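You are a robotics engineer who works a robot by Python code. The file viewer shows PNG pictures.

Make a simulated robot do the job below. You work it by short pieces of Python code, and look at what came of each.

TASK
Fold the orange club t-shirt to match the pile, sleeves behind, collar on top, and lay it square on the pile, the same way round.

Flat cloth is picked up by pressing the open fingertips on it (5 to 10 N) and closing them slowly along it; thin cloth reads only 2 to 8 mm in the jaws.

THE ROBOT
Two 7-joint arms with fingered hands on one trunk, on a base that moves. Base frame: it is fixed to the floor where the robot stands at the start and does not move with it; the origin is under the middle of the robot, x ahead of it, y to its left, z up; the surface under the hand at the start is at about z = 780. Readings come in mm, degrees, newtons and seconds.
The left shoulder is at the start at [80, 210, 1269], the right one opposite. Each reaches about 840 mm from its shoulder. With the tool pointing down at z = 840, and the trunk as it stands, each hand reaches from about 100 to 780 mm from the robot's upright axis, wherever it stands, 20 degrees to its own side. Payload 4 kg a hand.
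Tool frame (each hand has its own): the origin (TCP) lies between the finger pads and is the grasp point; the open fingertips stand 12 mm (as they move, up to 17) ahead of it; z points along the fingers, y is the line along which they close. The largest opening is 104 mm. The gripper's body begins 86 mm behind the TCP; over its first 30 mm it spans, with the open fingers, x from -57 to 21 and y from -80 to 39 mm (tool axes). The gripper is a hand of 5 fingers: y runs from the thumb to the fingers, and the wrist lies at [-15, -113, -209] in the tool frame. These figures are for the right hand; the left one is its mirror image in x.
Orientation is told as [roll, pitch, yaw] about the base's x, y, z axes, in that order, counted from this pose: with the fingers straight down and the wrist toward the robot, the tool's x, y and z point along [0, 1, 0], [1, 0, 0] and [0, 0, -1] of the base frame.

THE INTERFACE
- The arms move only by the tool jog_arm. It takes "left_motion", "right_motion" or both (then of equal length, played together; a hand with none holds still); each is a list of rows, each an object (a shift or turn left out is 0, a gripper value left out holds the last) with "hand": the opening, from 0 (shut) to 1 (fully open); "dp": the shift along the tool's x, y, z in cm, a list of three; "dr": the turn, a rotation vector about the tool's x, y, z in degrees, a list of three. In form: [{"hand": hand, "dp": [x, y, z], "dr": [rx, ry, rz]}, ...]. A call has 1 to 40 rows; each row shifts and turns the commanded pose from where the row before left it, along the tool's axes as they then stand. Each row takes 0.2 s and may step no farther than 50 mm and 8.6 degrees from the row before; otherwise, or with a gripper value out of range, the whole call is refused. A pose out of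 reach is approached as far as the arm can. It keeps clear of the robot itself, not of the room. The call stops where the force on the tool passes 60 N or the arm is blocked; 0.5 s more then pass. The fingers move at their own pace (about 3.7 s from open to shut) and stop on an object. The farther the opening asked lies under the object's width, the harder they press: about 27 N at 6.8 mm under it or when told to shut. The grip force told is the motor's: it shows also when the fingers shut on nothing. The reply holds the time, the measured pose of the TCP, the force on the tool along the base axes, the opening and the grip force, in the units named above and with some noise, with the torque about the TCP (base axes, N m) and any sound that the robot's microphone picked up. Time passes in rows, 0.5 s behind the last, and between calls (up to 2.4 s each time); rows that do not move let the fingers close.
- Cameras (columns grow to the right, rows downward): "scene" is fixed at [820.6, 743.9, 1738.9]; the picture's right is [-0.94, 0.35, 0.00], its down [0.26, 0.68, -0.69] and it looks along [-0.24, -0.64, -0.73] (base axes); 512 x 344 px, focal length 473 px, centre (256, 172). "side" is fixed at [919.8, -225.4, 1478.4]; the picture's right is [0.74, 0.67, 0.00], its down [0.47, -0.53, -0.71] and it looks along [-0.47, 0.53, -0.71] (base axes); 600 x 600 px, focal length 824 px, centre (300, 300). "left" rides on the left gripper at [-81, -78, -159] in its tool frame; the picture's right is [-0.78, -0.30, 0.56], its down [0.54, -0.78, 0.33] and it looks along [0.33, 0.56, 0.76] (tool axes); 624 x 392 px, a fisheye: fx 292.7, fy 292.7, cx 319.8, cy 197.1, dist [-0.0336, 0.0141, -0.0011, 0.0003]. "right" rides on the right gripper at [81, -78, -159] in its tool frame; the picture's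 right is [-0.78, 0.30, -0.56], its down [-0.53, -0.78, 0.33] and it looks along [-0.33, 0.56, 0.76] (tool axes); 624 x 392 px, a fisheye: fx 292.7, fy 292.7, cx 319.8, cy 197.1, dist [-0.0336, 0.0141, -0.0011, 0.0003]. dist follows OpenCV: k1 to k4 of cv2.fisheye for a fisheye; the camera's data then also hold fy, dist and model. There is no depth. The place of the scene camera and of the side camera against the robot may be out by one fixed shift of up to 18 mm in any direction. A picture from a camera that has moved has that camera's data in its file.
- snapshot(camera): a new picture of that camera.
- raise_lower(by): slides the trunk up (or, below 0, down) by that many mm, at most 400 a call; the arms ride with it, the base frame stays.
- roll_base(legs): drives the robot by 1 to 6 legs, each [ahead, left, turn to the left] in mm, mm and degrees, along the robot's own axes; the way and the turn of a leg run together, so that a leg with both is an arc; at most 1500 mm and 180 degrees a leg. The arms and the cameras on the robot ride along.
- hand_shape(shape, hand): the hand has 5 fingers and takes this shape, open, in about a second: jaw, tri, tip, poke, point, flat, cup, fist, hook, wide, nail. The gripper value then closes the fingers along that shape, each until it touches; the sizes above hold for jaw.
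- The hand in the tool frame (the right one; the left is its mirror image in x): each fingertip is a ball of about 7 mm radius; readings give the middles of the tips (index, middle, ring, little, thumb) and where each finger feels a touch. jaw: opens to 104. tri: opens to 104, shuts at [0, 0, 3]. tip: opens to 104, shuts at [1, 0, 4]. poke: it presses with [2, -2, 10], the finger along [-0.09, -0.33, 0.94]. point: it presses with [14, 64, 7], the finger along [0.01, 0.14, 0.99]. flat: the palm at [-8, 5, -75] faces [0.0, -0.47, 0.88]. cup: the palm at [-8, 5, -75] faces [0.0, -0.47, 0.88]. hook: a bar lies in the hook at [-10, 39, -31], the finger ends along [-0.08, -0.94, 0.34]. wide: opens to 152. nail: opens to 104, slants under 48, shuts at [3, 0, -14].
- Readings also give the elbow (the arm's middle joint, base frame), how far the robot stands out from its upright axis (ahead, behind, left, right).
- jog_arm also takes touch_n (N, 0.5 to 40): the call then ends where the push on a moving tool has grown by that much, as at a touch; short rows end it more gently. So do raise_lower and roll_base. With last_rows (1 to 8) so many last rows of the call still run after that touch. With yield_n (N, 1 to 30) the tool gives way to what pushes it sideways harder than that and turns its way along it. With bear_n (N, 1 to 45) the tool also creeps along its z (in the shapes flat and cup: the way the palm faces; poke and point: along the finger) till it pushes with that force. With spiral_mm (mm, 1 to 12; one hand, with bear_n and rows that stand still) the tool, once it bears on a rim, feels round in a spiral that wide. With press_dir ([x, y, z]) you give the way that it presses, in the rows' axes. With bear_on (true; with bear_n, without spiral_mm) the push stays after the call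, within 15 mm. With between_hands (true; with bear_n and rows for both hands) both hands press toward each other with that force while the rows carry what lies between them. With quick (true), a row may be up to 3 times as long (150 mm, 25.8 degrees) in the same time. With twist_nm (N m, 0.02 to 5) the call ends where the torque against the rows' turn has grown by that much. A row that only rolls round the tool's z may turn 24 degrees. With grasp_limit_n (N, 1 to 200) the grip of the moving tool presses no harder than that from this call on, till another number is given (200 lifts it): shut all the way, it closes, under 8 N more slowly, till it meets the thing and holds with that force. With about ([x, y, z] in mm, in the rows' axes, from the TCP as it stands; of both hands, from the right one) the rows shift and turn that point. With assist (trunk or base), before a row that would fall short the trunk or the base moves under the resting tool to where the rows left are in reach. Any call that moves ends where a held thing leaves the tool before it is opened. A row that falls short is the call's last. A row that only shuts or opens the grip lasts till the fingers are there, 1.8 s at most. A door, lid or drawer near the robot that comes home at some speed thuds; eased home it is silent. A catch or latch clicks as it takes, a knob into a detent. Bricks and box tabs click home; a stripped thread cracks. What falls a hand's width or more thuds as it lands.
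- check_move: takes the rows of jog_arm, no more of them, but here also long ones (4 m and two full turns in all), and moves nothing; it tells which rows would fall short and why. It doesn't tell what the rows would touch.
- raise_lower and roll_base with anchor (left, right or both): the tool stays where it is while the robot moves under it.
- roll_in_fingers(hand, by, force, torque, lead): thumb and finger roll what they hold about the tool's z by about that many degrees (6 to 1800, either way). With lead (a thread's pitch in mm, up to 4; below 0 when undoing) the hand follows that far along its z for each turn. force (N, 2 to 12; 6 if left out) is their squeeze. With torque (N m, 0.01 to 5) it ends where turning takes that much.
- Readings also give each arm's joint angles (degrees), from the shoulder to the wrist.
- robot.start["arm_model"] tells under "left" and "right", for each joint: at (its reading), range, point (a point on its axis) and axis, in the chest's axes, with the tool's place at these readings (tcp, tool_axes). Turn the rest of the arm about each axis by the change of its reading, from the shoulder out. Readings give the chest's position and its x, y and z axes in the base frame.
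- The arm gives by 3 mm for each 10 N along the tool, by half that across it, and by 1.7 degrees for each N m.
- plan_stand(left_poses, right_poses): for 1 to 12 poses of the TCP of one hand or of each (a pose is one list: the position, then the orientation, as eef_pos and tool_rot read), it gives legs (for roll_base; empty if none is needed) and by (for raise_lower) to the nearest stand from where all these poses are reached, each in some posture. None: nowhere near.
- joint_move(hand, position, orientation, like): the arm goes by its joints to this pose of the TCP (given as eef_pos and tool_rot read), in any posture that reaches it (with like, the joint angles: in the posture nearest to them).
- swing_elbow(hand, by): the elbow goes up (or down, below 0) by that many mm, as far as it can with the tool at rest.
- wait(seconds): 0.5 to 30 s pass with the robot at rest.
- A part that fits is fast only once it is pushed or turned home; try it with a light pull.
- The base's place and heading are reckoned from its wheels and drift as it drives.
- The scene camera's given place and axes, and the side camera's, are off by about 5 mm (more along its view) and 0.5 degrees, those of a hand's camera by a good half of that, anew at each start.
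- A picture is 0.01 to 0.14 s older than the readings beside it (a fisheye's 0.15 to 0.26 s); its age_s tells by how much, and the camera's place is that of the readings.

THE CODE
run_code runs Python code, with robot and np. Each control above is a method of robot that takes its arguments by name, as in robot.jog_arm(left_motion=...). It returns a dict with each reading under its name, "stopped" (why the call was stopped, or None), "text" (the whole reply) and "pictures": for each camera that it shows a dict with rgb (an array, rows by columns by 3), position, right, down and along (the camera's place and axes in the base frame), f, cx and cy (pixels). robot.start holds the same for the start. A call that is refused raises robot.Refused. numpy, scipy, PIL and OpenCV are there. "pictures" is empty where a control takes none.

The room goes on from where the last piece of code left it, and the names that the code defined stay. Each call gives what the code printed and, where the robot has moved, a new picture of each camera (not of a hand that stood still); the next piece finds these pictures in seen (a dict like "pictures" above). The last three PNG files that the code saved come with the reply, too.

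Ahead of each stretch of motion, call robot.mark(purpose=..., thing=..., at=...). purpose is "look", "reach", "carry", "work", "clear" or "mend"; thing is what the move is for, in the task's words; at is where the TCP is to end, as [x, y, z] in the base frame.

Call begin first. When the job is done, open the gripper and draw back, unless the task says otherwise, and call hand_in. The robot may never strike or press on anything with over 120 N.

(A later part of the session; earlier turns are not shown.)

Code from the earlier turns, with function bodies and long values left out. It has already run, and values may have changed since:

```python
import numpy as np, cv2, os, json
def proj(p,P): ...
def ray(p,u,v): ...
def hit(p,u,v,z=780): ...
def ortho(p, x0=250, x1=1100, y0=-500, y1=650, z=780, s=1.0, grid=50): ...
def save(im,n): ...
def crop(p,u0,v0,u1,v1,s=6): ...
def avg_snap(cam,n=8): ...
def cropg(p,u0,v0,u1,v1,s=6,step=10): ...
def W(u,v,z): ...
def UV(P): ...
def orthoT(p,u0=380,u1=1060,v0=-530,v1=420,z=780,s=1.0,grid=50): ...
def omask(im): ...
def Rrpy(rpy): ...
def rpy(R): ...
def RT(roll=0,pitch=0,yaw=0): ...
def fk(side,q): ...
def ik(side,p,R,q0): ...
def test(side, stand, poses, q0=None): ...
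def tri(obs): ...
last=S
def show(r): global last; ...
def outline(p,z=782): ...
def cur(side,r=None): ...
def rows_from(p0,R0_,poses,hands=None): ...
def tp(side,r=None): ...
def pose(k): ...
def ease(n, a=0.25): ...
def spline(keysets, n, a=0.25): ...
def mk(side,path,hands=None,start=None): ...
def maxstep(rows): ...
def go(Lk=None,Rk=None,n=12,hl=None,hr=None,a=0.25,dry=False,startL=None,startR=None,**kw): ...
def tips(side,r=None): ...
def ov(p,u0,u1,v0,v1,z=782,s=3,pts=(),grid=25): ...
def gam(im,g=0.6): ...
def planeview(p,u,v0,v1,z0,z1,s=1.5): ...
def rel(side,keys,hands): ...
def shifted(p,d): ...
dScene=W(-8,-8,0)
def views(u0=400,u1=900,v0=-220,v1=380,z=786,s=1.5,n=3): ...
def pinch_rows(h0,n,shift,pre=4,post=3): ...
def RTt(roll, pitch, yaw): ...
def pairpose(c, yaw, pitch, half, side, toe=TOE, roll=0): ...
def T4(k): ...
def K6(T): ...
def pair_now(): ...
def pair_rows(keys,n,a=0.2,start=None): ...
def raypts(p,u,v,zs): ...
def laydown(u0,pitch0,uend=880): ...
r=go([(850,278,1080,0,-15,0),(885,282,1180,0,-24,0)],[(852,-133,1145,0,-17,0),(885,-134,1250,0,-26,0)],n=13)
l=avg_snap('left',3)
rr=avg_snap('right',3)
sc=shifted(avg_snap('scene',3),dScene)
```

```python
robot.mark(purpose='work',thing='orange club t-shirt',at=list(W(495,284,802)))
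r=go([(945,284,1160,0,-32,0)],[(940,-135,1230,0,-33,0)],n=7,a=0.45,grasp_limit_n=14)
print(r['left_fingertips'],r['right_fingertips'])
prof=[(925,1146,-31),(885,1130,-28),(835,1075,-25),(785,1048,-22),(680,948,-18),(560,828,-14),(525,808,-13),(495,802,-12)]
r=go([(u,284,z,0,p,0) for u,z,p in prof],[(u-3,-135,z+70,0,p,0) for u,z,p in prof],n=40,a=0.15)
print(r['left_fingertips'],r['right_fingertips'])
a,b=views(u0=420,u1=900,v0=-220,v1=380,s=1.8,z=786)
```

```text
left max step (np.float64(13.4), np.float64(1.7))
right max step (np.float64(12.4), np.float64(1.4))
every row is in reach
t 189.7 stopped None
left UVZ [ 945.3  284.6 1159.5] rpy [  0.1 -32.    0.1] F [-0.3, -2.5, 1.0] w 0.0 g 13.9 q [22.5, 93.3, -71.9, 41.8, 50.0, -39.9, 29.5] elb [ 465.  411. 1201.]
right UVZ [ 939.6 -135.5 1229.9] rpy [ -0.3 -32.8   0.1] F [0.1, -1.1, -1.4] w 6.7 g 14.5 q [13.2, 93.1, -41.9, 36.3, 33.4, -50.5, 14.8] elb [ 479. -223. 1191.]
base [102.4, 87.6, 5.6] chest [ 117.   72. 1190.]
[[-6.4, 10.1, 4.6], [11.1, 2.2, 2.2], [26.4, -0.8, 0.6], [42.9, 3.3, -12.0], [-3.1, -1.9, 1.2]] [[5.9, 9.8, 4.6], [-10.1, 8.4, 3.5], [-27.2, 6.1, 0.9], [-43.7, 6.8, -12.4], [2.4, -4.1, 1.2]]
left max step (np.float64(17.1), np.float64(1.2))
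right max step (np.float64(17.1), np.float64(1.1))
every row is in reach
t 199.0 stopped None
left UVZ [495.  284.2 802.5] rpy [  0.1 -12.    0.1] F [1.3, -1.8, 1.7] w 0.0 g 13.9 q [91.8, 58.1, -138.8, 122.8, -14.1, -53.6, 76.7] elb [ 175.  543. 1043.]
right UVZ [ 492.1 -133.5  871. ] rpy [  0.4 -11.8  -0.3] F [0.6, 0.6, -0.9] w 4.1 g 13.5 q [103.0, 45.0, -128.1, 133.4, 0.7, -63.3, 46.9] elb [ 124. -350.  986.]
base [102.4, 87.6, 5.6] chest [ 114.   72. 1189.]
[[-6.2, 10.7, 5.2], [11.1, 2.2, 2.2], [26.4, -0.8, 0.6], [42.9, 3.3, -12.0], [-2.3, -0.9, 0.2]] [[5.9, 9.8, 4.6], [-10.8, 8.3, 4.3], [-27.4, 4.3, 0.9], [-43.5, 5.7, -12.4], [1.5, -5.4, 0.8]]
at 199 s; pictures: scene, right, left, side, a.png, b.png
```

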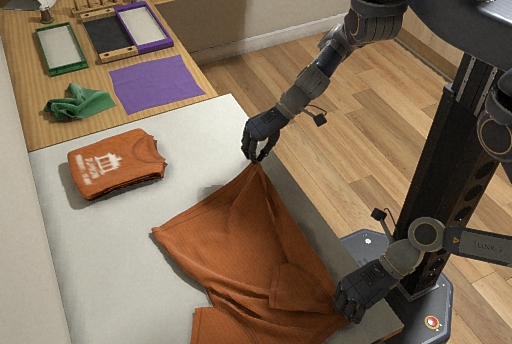

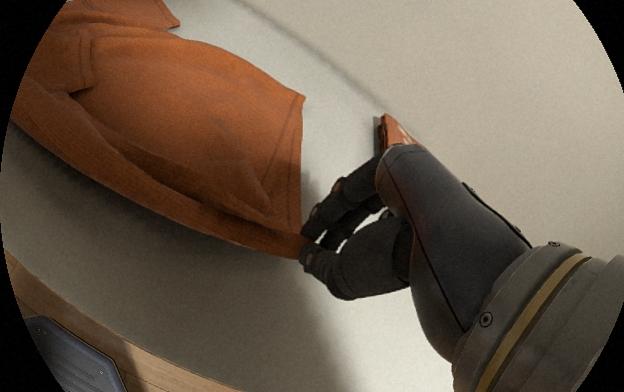

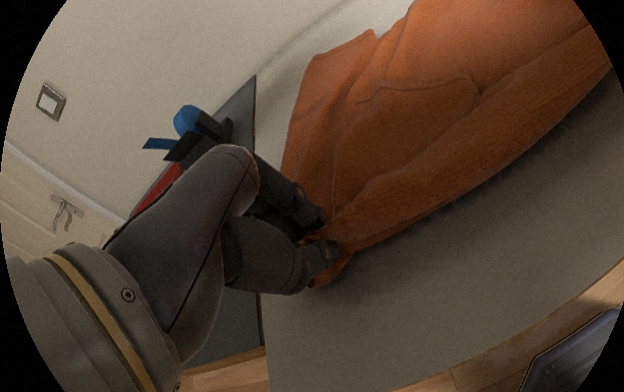

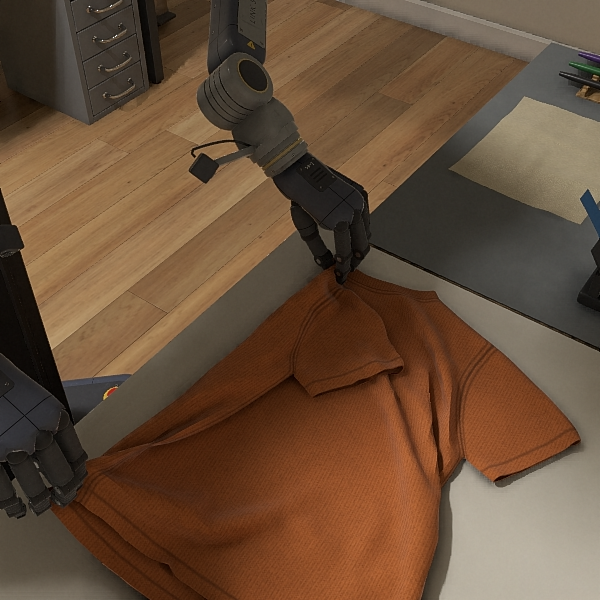

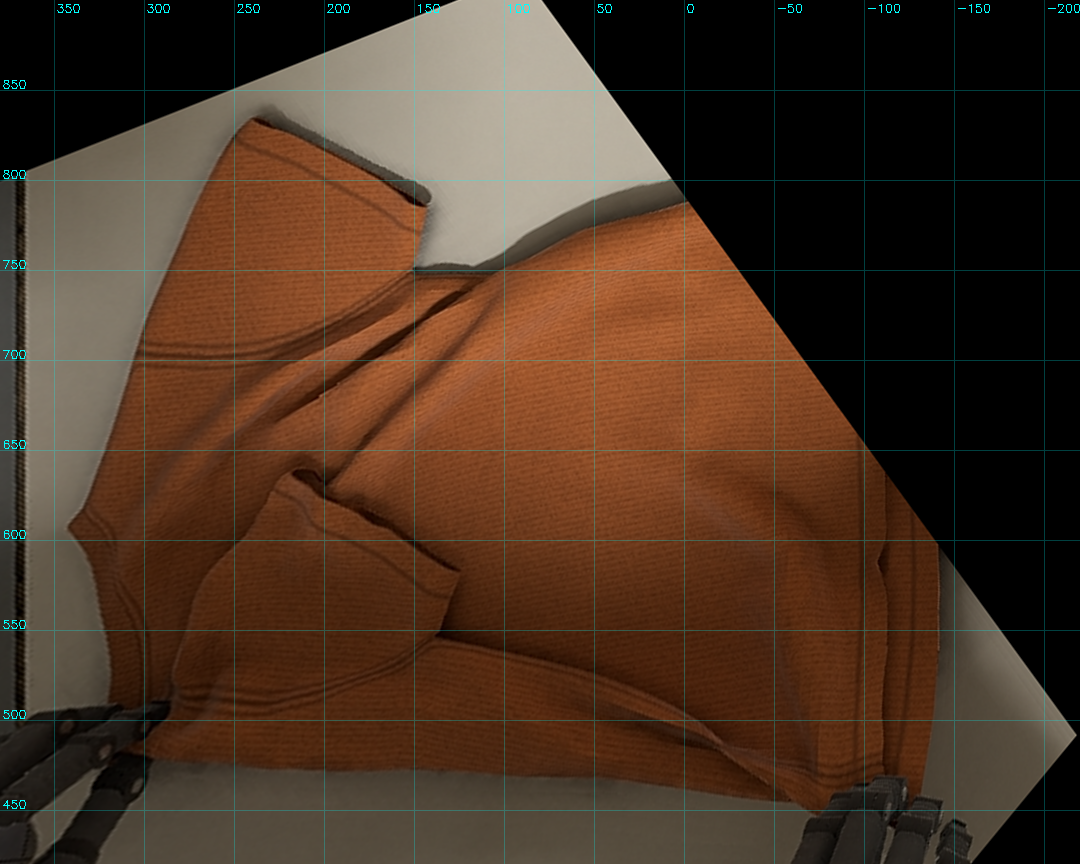

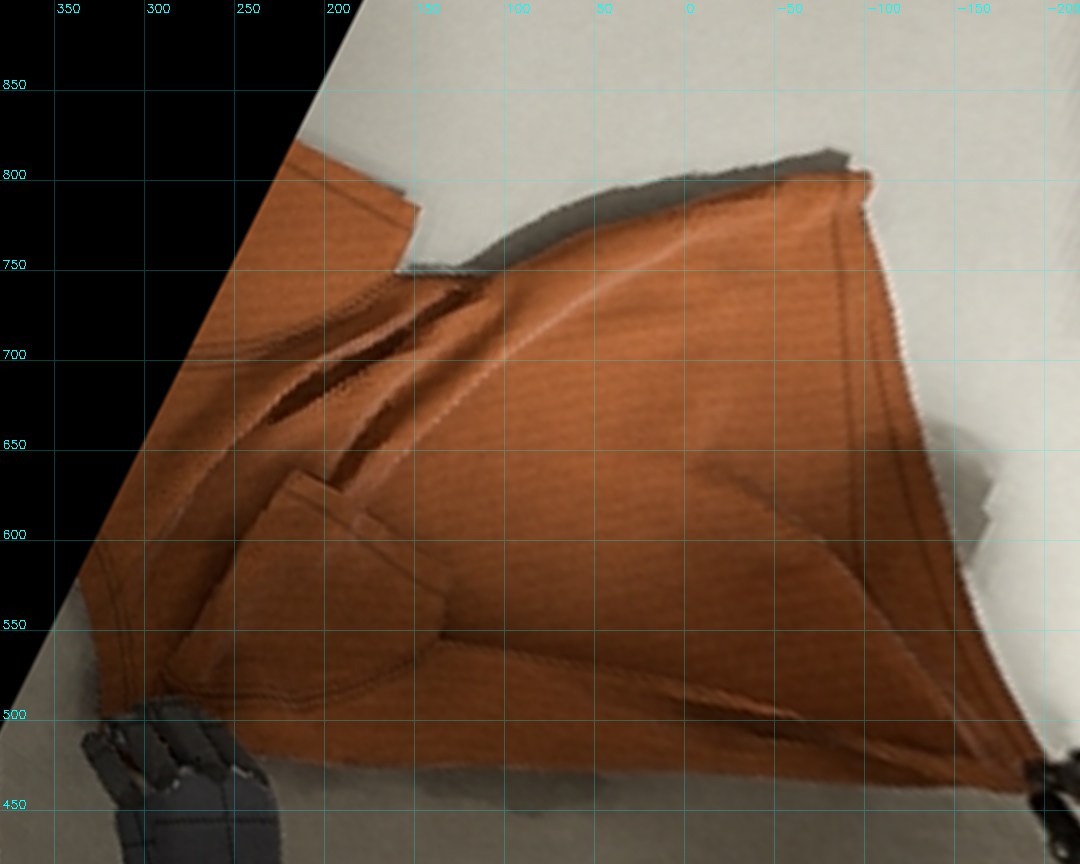

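```python
res=go(None,[(465,-134,845,0,-6,10),(420,-133,826,0,0,22)],n=9,a=0.3)
a,b=views(u0=400,u1=880,v0=-220,v1=380,s=1.8,z=786)
```

```text
right max step (np.float64(13.3), np.float64(3.6))
every row is in reach
t 201.3 stopped None
left UVZ [494.9 284.1 802.5] rpy [  0.1 -12.    0.1] F [0.7, -1.6, 1.7] w 0.0 g 13.5 q [91.9, 58.0, -138.9, 122.7, -14.2, -53.5, 76.7] elb [ 175.  543. 1044.]
right UVZ [ 419.6 -133.2  826.4] rpy [-0.4 -0.3 21.8] F [0.4, -0.3, 0.3] w 3.9 g 13.8 q [94.0, 72.8, -136.2, 132.4, 16.0, -42.4, 46.9] elb [ 154. -428. 1115.]
base [102.4, 87.6, 5.6] chest [ 114.   72. 1190.]
at 201 s; pictures: scene, right, side, a.png, b.png
```

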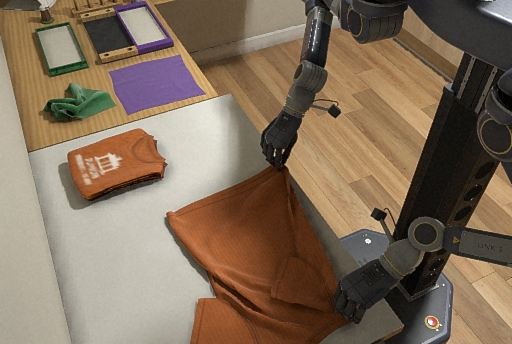

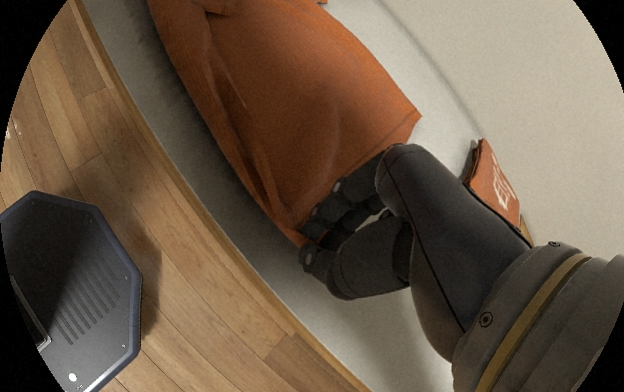

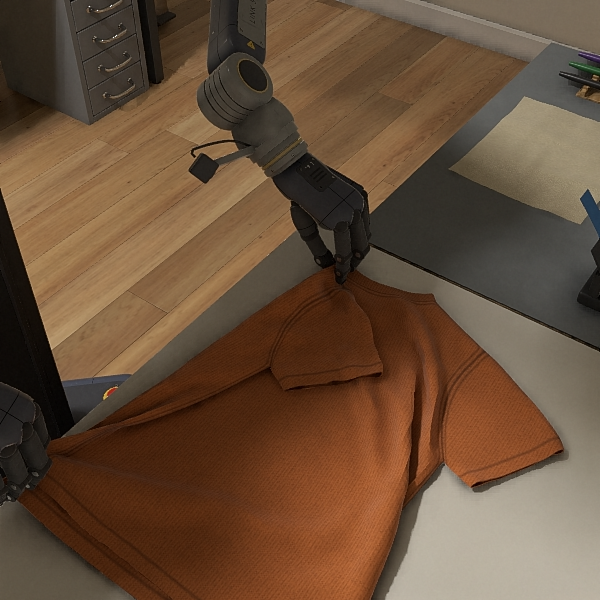

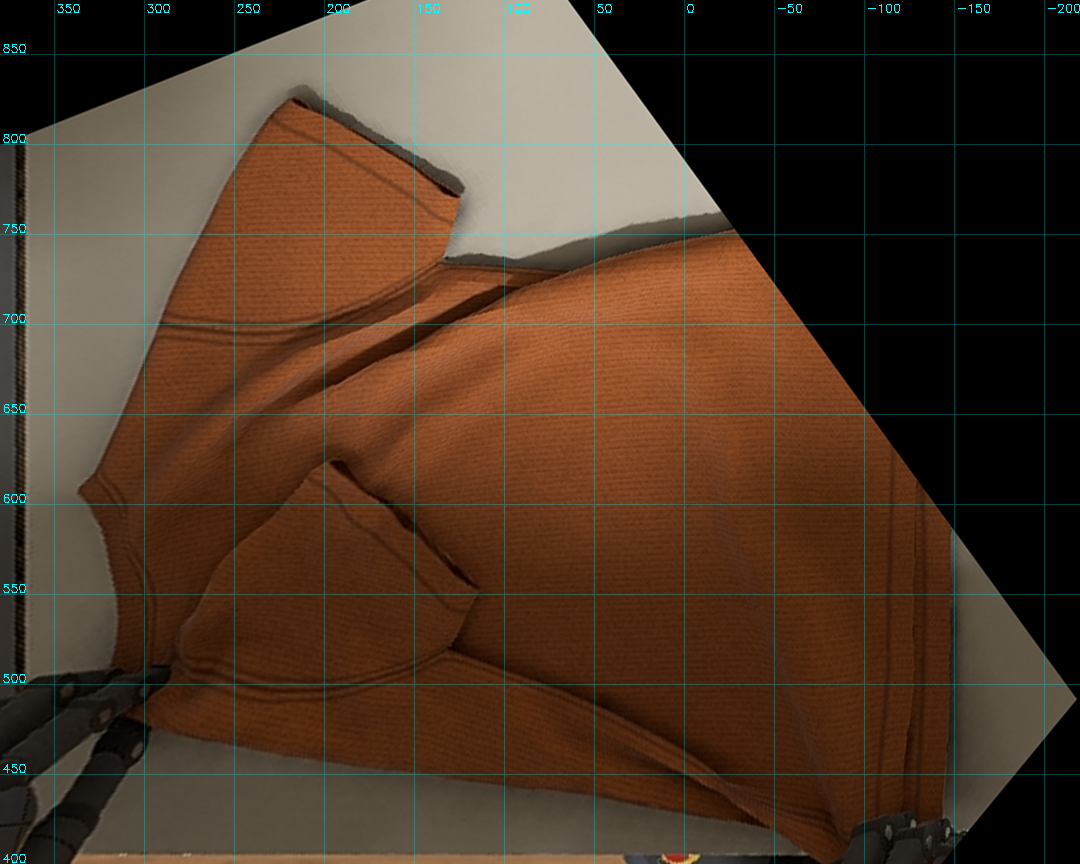

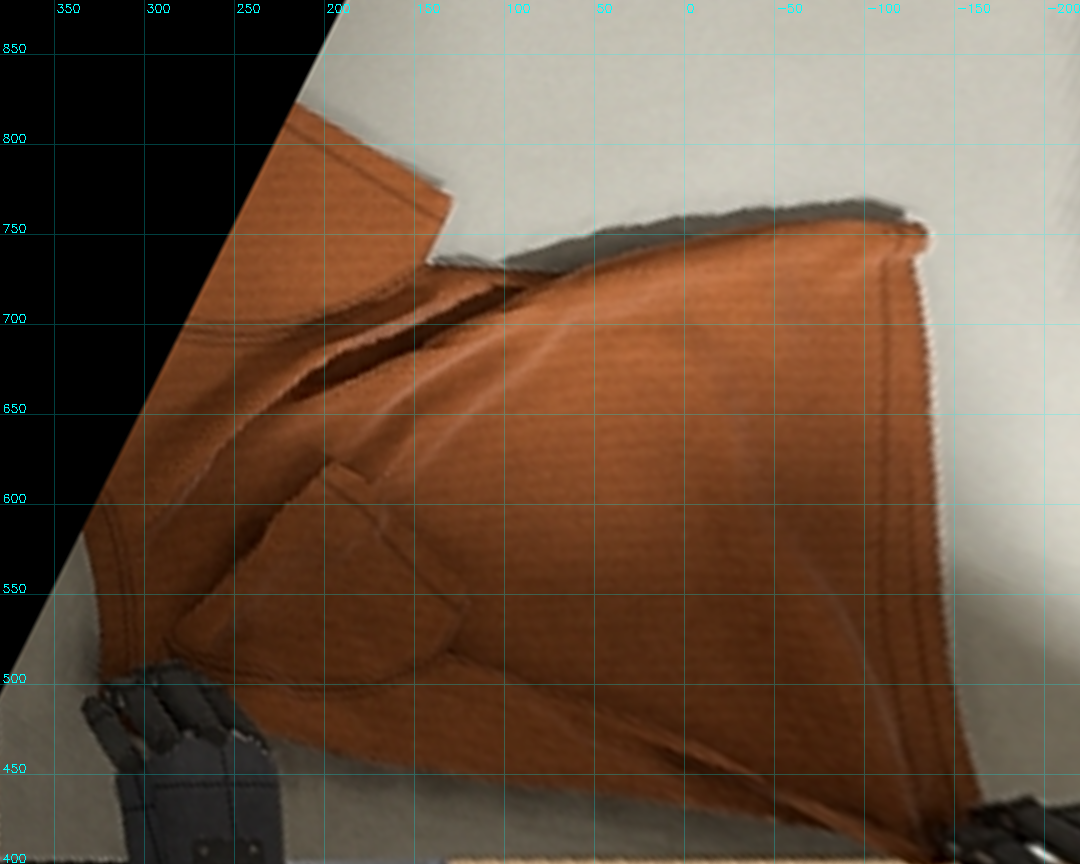

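```python
res=go(None,[(445,-135,850,0,2,16),(485,-136,856,0,4,9),(522,-137,834,0,6,3),(545,-137,810,0,8,0)],n=13,a=0.25)
a,b=views(u0=400,u1=880,v0=-220,v1=380,s=1.8,z=788)
```

```text
right max step (np.float64(15.2), np.float64(2.6))
every row is in reach
t 204.4 stopped None
left UVZ [495.  284.2 802.5] rpy [  0.1 -12.    0.1] F [1.0, -1.5, 2.0] w 0.0 g 13.5 q [92.0, 58.1, -139.0, 122.9, -14.3, -53.6, 76.7] elb [ 175.  543. 1043.]
right UVZ [ 545.5 -137.   808.8] rpy [-0.2  7.9  0.1] F [0.1, 0.1, 1.3] w 3.9 g 13.5 q [64.5, 65.2, -110.6, 109.8, 34.2, -64.2, 59.4] elb [ 290. -397. 1070.]
base [102.4, 87.6, 5.6] chest [ 114.   72. 1189.]
at 204 s; pictures: scene, right, side, a.png, b.png
```

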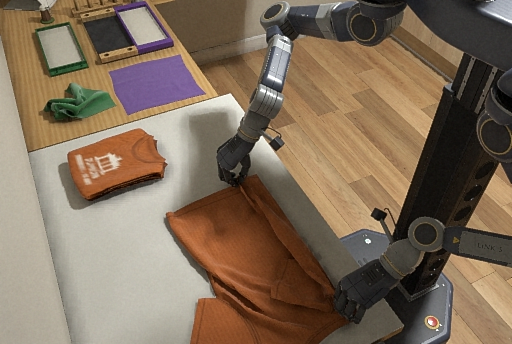

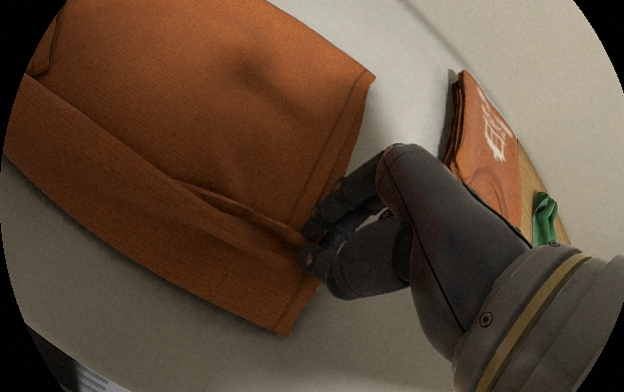

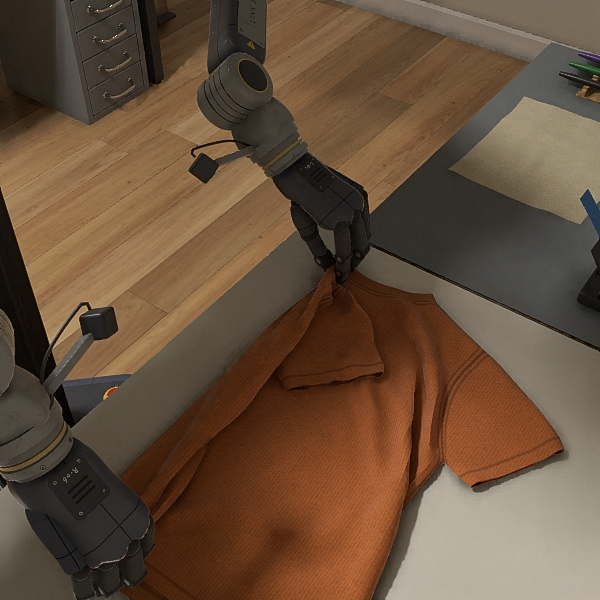

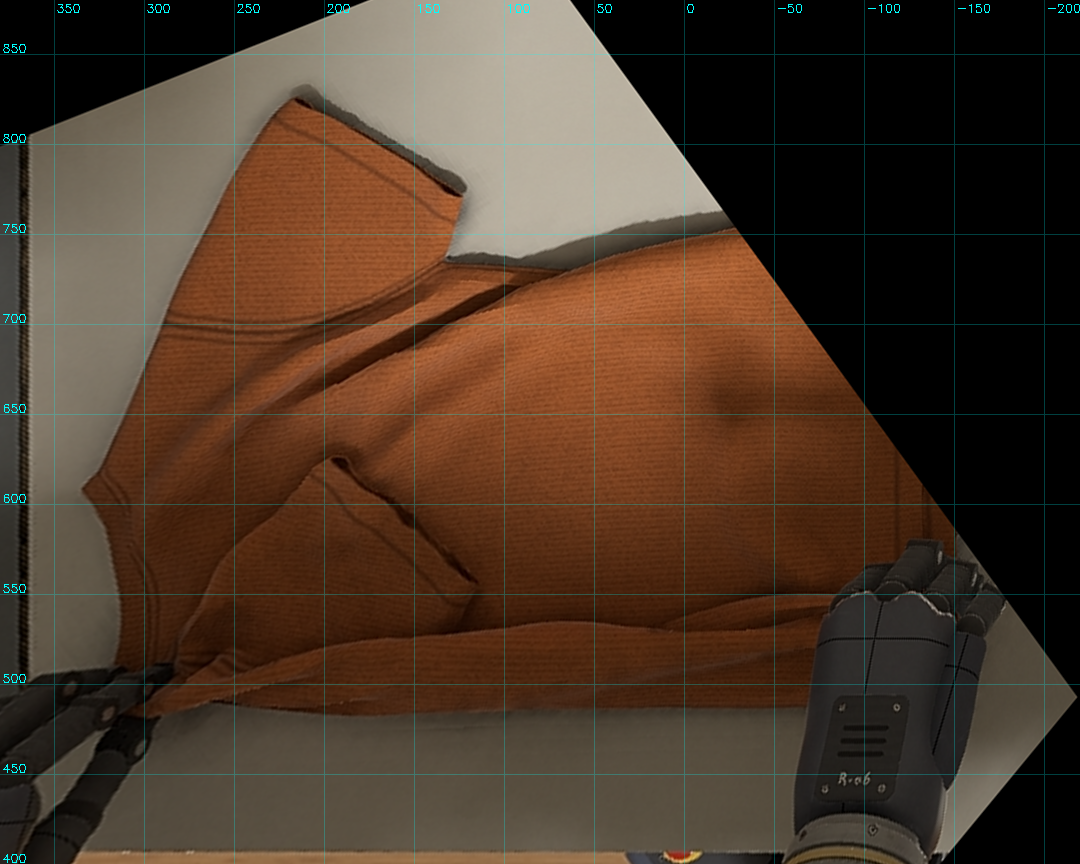

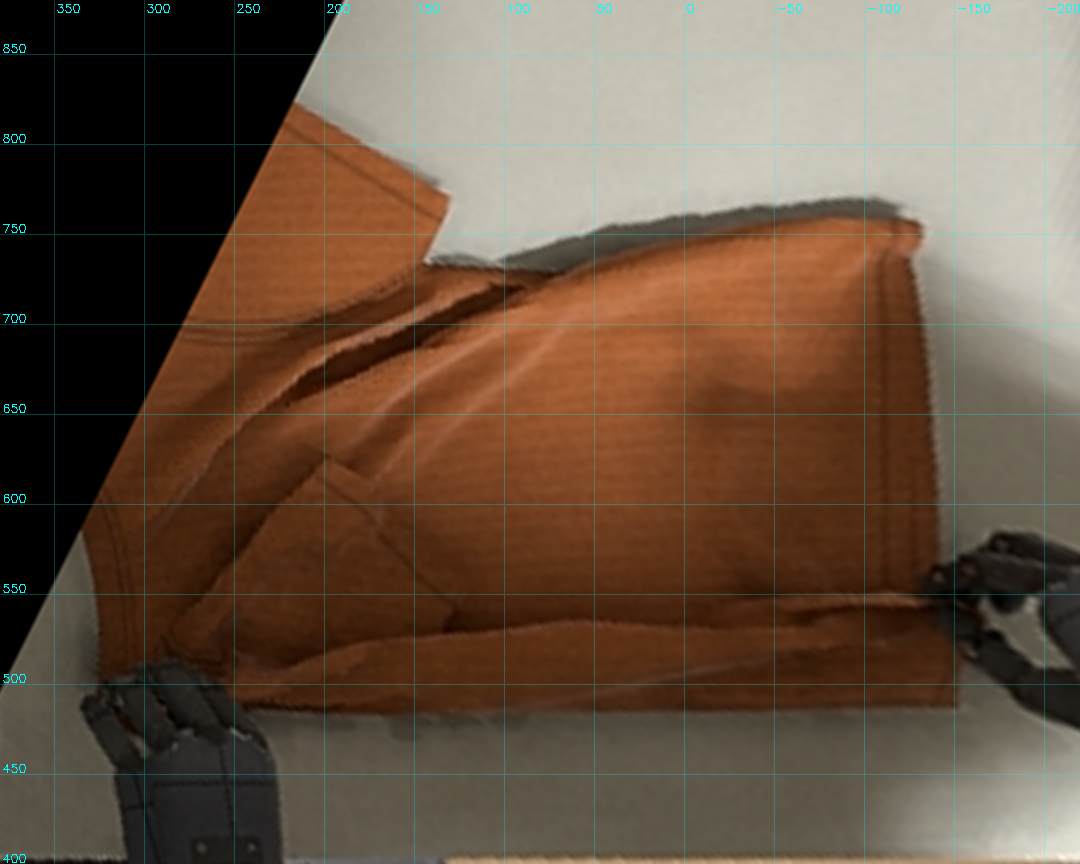

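```python
robot.mark(purpose='mend',thing='orange club t-shirt',at=list(W(440,-135,840)))
res=go(None,[(520,-138,836,0,6,3),(480,-138,856,0,4,9),(438,-136,842,0,2,16)],n=10,a=0.25)
a,b=views(u0=400,u1=880,v0=-220,v1=380,s=1.8,z=788)
```

```text
right max step (np.float64(16.4), np.float64(2.5))
every row is in reach
t 206.8 stopped None
left UVZ [495.1 284.1 802.5] rpy [  0.1 -12.    0.1] F [1.1, -1.6, 1.7] w 0.0 g 13.9 q [91.9, 58.0, -138.9, 122.7, -14.2, -53.5, 76.7] elb [ 175.  543. 1044.]
right UVZ [ 437.8 -135.8  842.7] rpy [ 0.4  2.1 16.2] F [1.3, 0.0, 0.7] w 3.9 g 14.4 q [89.0, 72.2, -127.5, 132.6, 24.5, -51.2, 49.5] elb [ 177. -428. 1110.]
base [102.4, 87.6, 5.6] chest [ 114.   72. 1190.]
at 207 s; pictures: scene, right, side, a.png, b.png
```

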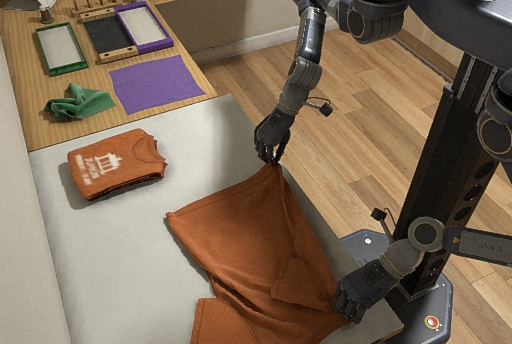

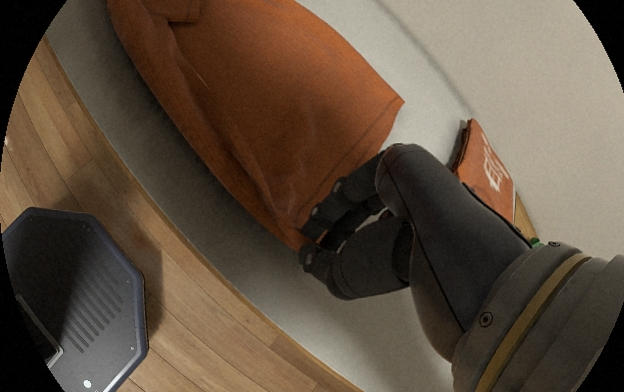

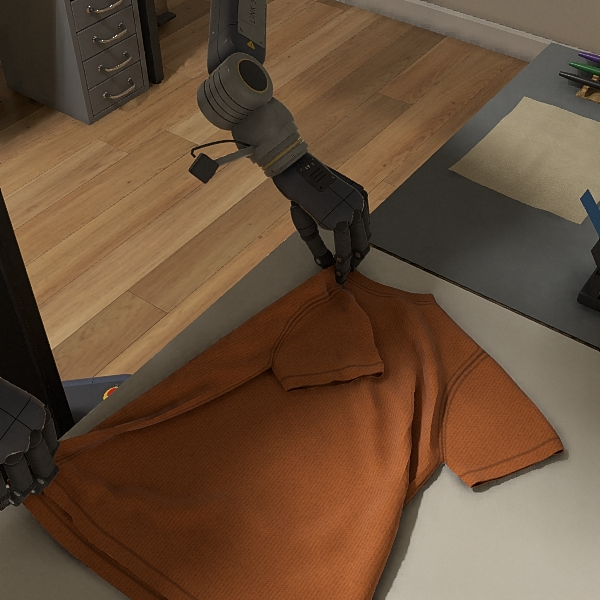

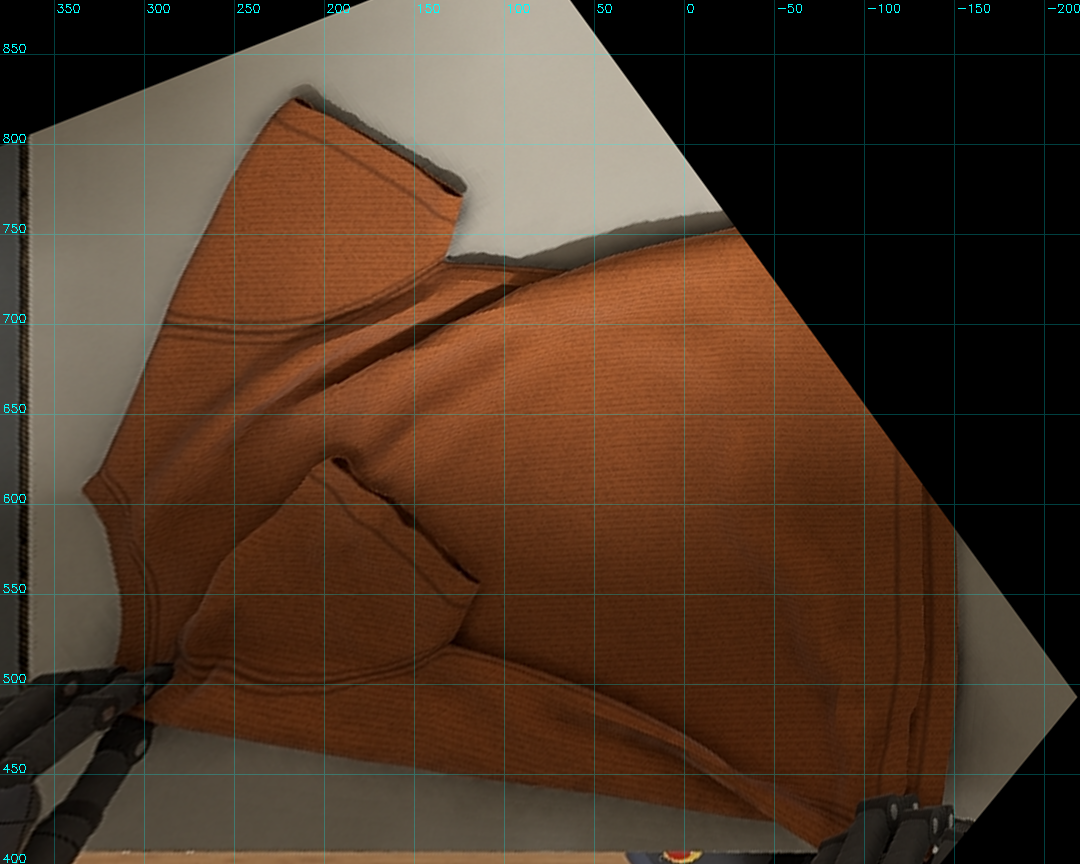

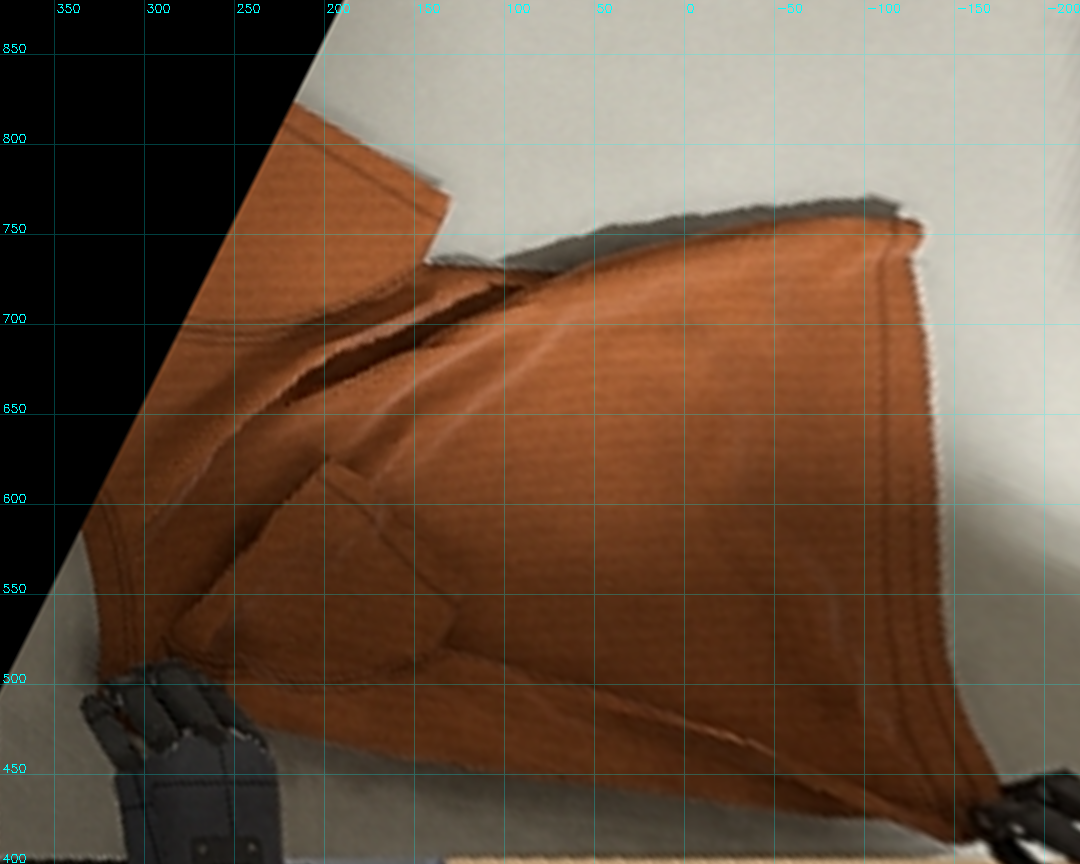

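```python
import inspect, time
print(tp('left'), tp('right'))
views(380,900,-250,400,783,1.5)
```

```text
[ 4.95127126e+02  2.84109607e+02  8.02500000e+02  1.00000000e-01
 -1.20000000e+01  1.00000000e-01] [ 4.37757838e+02 -1.35817690e+02  8.42700000e+02  4.00000000e-01
  2.10000000e+00  1.62000000e+01]
at 207 s; pictures: a.png, b.png
```

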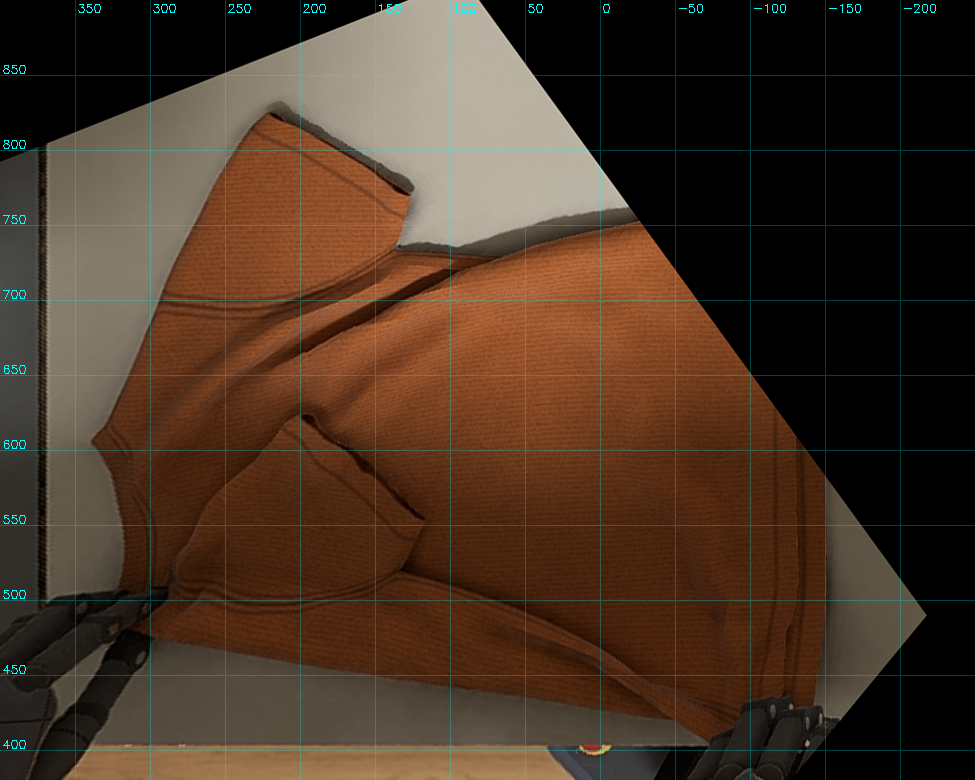

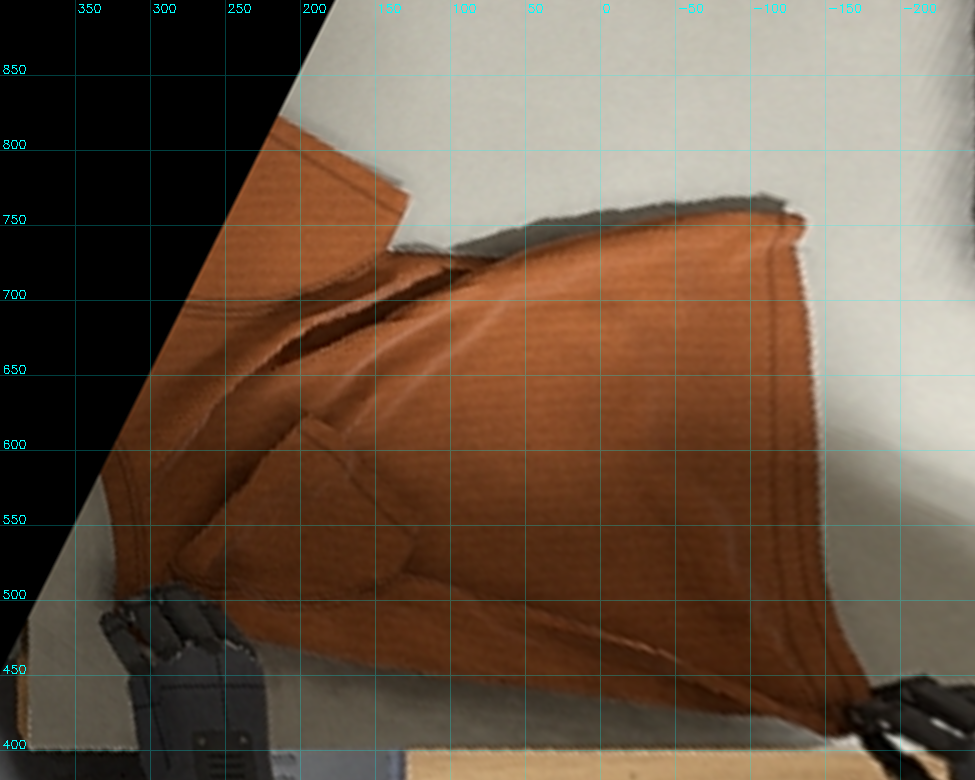

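```python
a=avg_snap('scene',4); l=avg_snap('left',2); r_=avg_snap('right',2)
save(cv2.resize(a['rgb'],None,fx=2.5,fy=2.5,interpolation=cv2.INTER_CUBIC),'a.png')
save(cv2.resize(gam(l['rgb']),None,fx=2,fy=2,interpolation=cv2.INTER_CUBIC),'b.png')
save(cv2.resize(gam(r_['rgb']),None,fx=2,fy=2,interpolation=cv2.INTER_CUBIC),'c.png')
print(last['text'])
```

```text
clock: 206.8
left_eef_pos: [463.3, 333.5, 802.5]
left_tool_rot: [0.1, -12.0, 6.0]
left_ft_force: [1.1, -1.6, 1.7]
left_wrist_torque: [0.2, 0.33, 0.22]
left_width: 0.0
left_grip_force: 13.9
left_shape: jaw
left_fingertips: [[-6.2, 10.7, 5.2], [11.1, 2.2, 2.2], [26.4, -0.8, 0.6], [42.9, 3.3, -12.0], [-2.3, -0.9, 0.2]]
left_joint angles: [91.9, 58.0, -138.9, 122.7, -14.2, -53.5, 76.7]
left_elbow: [118.0, 558.0, 1044.0]
right_eef_pos: [449.4, -90.1, 842.7]
right_tool_rot: [0.4, 2.1, 22.1]
right_ft_force: [1.3, 0.0, 0.7]
right_wrist_torque: [0.25, 0.29, -0.02]
right_width: 3.9
right_grip_force: 14.4
right_shape: jaw
right_fingertips: [[5.9, 9.8, 4.6], [-10.8, 8.3, 4.3], [-27.4, 4.3, 0.9], [-43.5, 5.7, -12.4], [1.0, -5.4, 1.3]]
right_joint angles: [89.0, 72.2, -127.5, 132.6, 24.5, -51.2, 49.5]
right_elbow: [220.0, -408.0, 1110.0]
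right joints allow a turn about the tool's z of: [70.0, -30.0]
trunk travel left (down, up): [-565.0, 275.0]
robot x, y, heading: [102.4, 87.6, 5.6]
stands out: [420.0, 270.0, 550.0, 570.0]
chest position: [105.7, 83.1, 1189.7]
chest axes: [[0.9956, 0.0938, -0.0012], [-0.0938, 0.9956, 0.0001], [0.0012, 0.0001, 1.0]]
at 207 s; pictures: a.png, b.png, c.png
```

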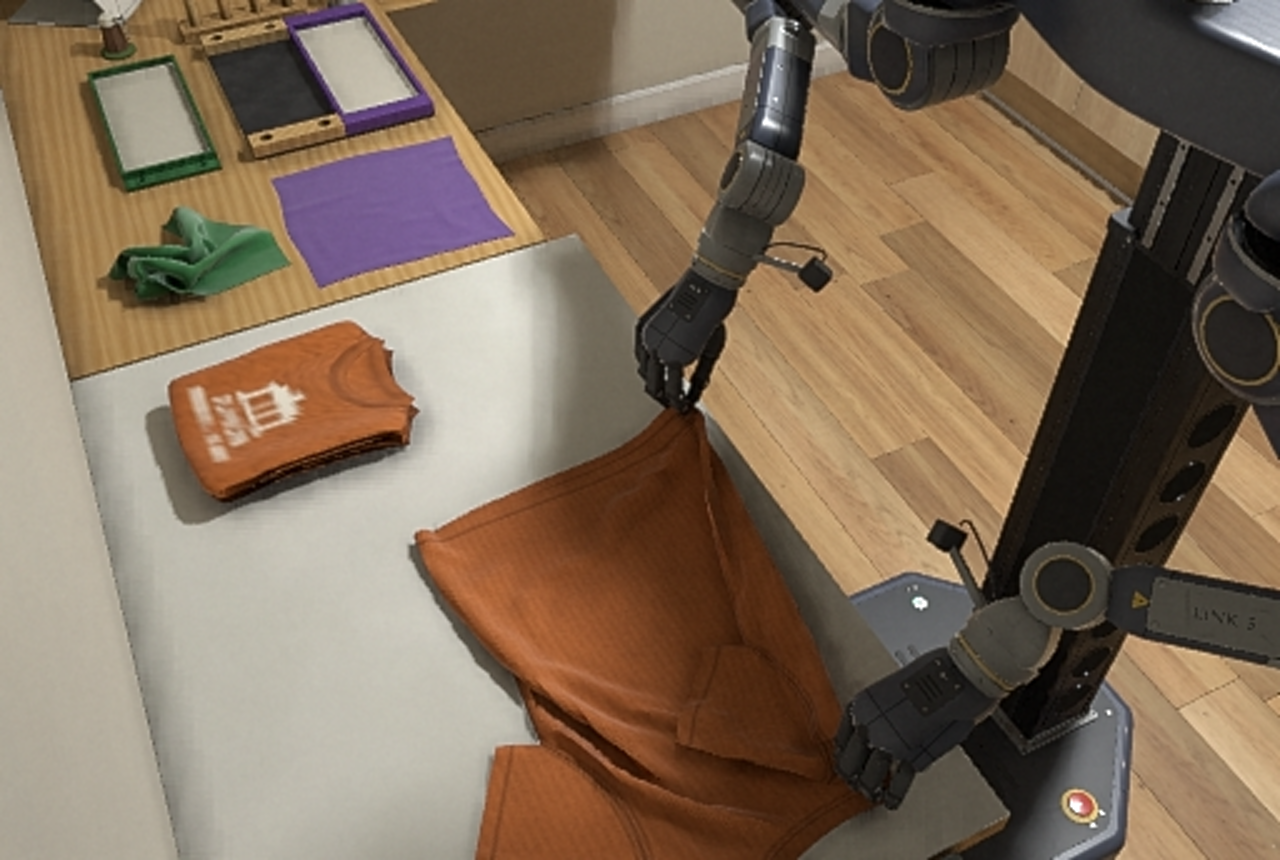

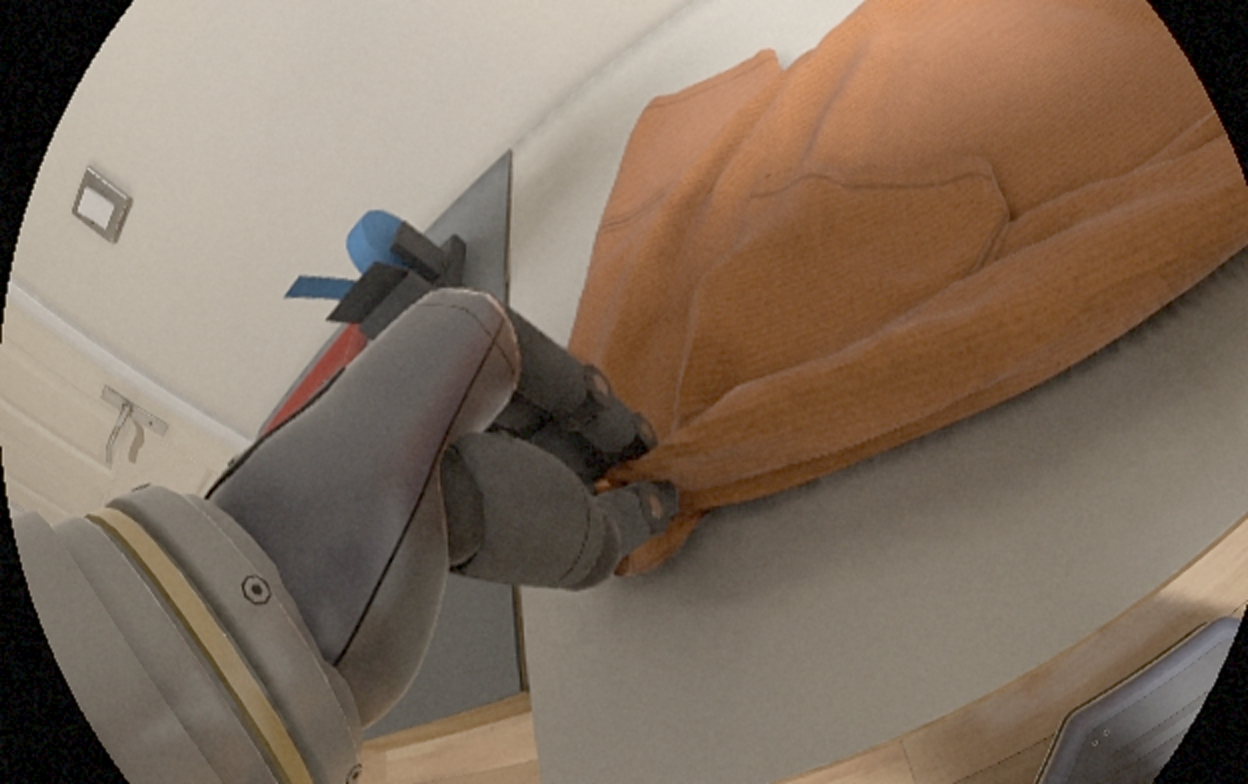

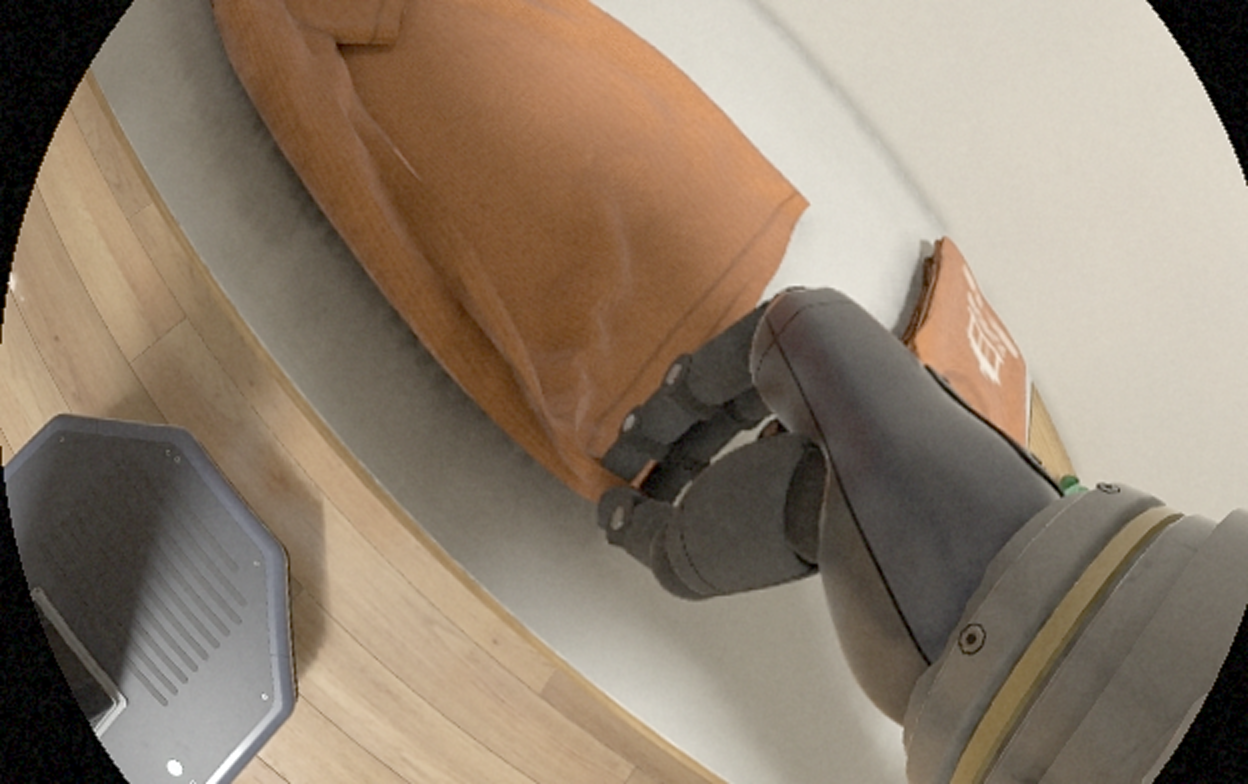

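```python
robot.mark(purpose='clear',thing='orange club t-shirt',at=list(W(520,250,850)))
keys=[(0,0,-1,0,0,0),(0,0,-2,0,0,0),(-1,0,-3,0,0,0),(-2,0,-3,0,0,0),(-3,0,-3,0,0,0),(-4,0,-2,0,0,0),(-5,0,0,0,0,0),(-6,0,4,0,0,0),(-6,0,12,0,1,0),(-4,-2,24,0,3,0),(2,-8,36,0,6,0),(12,-20,45,0,9,0),(25,-34,48,0,12,0)]
hands=[0.1,0.17,0.24,0.3,0.36,0.42,0.42,0.42,0.42,0.42,0.42,0.42,0.42]
rows=rel('left',keys,hands)
print(robot.check_move(left_motion=rows)['text'].split('\n')[0])
r=robot.jog_arm(left_motion=rows);show(r)
a,b=views(380,900,-250,400,783,1.5)
```

```text
every row is in reach
t 210.1 stopped None
left UVZ [519.1 249.8 850.1] rpy [-0.2  0.2  0.1] F [-3.2, 1.0, 1.1] w 40.7 g 0.1 q [69.1, 61.6, -112.8, 123.7, 20.7, -72.2, 67.2] elb [ 275.  537. 1055.]
right UVZ [ 438.2 -136.3  842.6] rpy [ 0.4  2.1 16.2] F [1.0, -0.2, 0.3] w 3.9 g 14.0 q [89.0, 72.2, -127.6, 132.6, 24.4, -51.1, 49.6] elb [ 177. -428. 1110.]
base [102.4, 87.6, 5.6] chest [ 115.   71. 1190.]
at 210 s; pictures: scene, left, side, a.png, b.png
```

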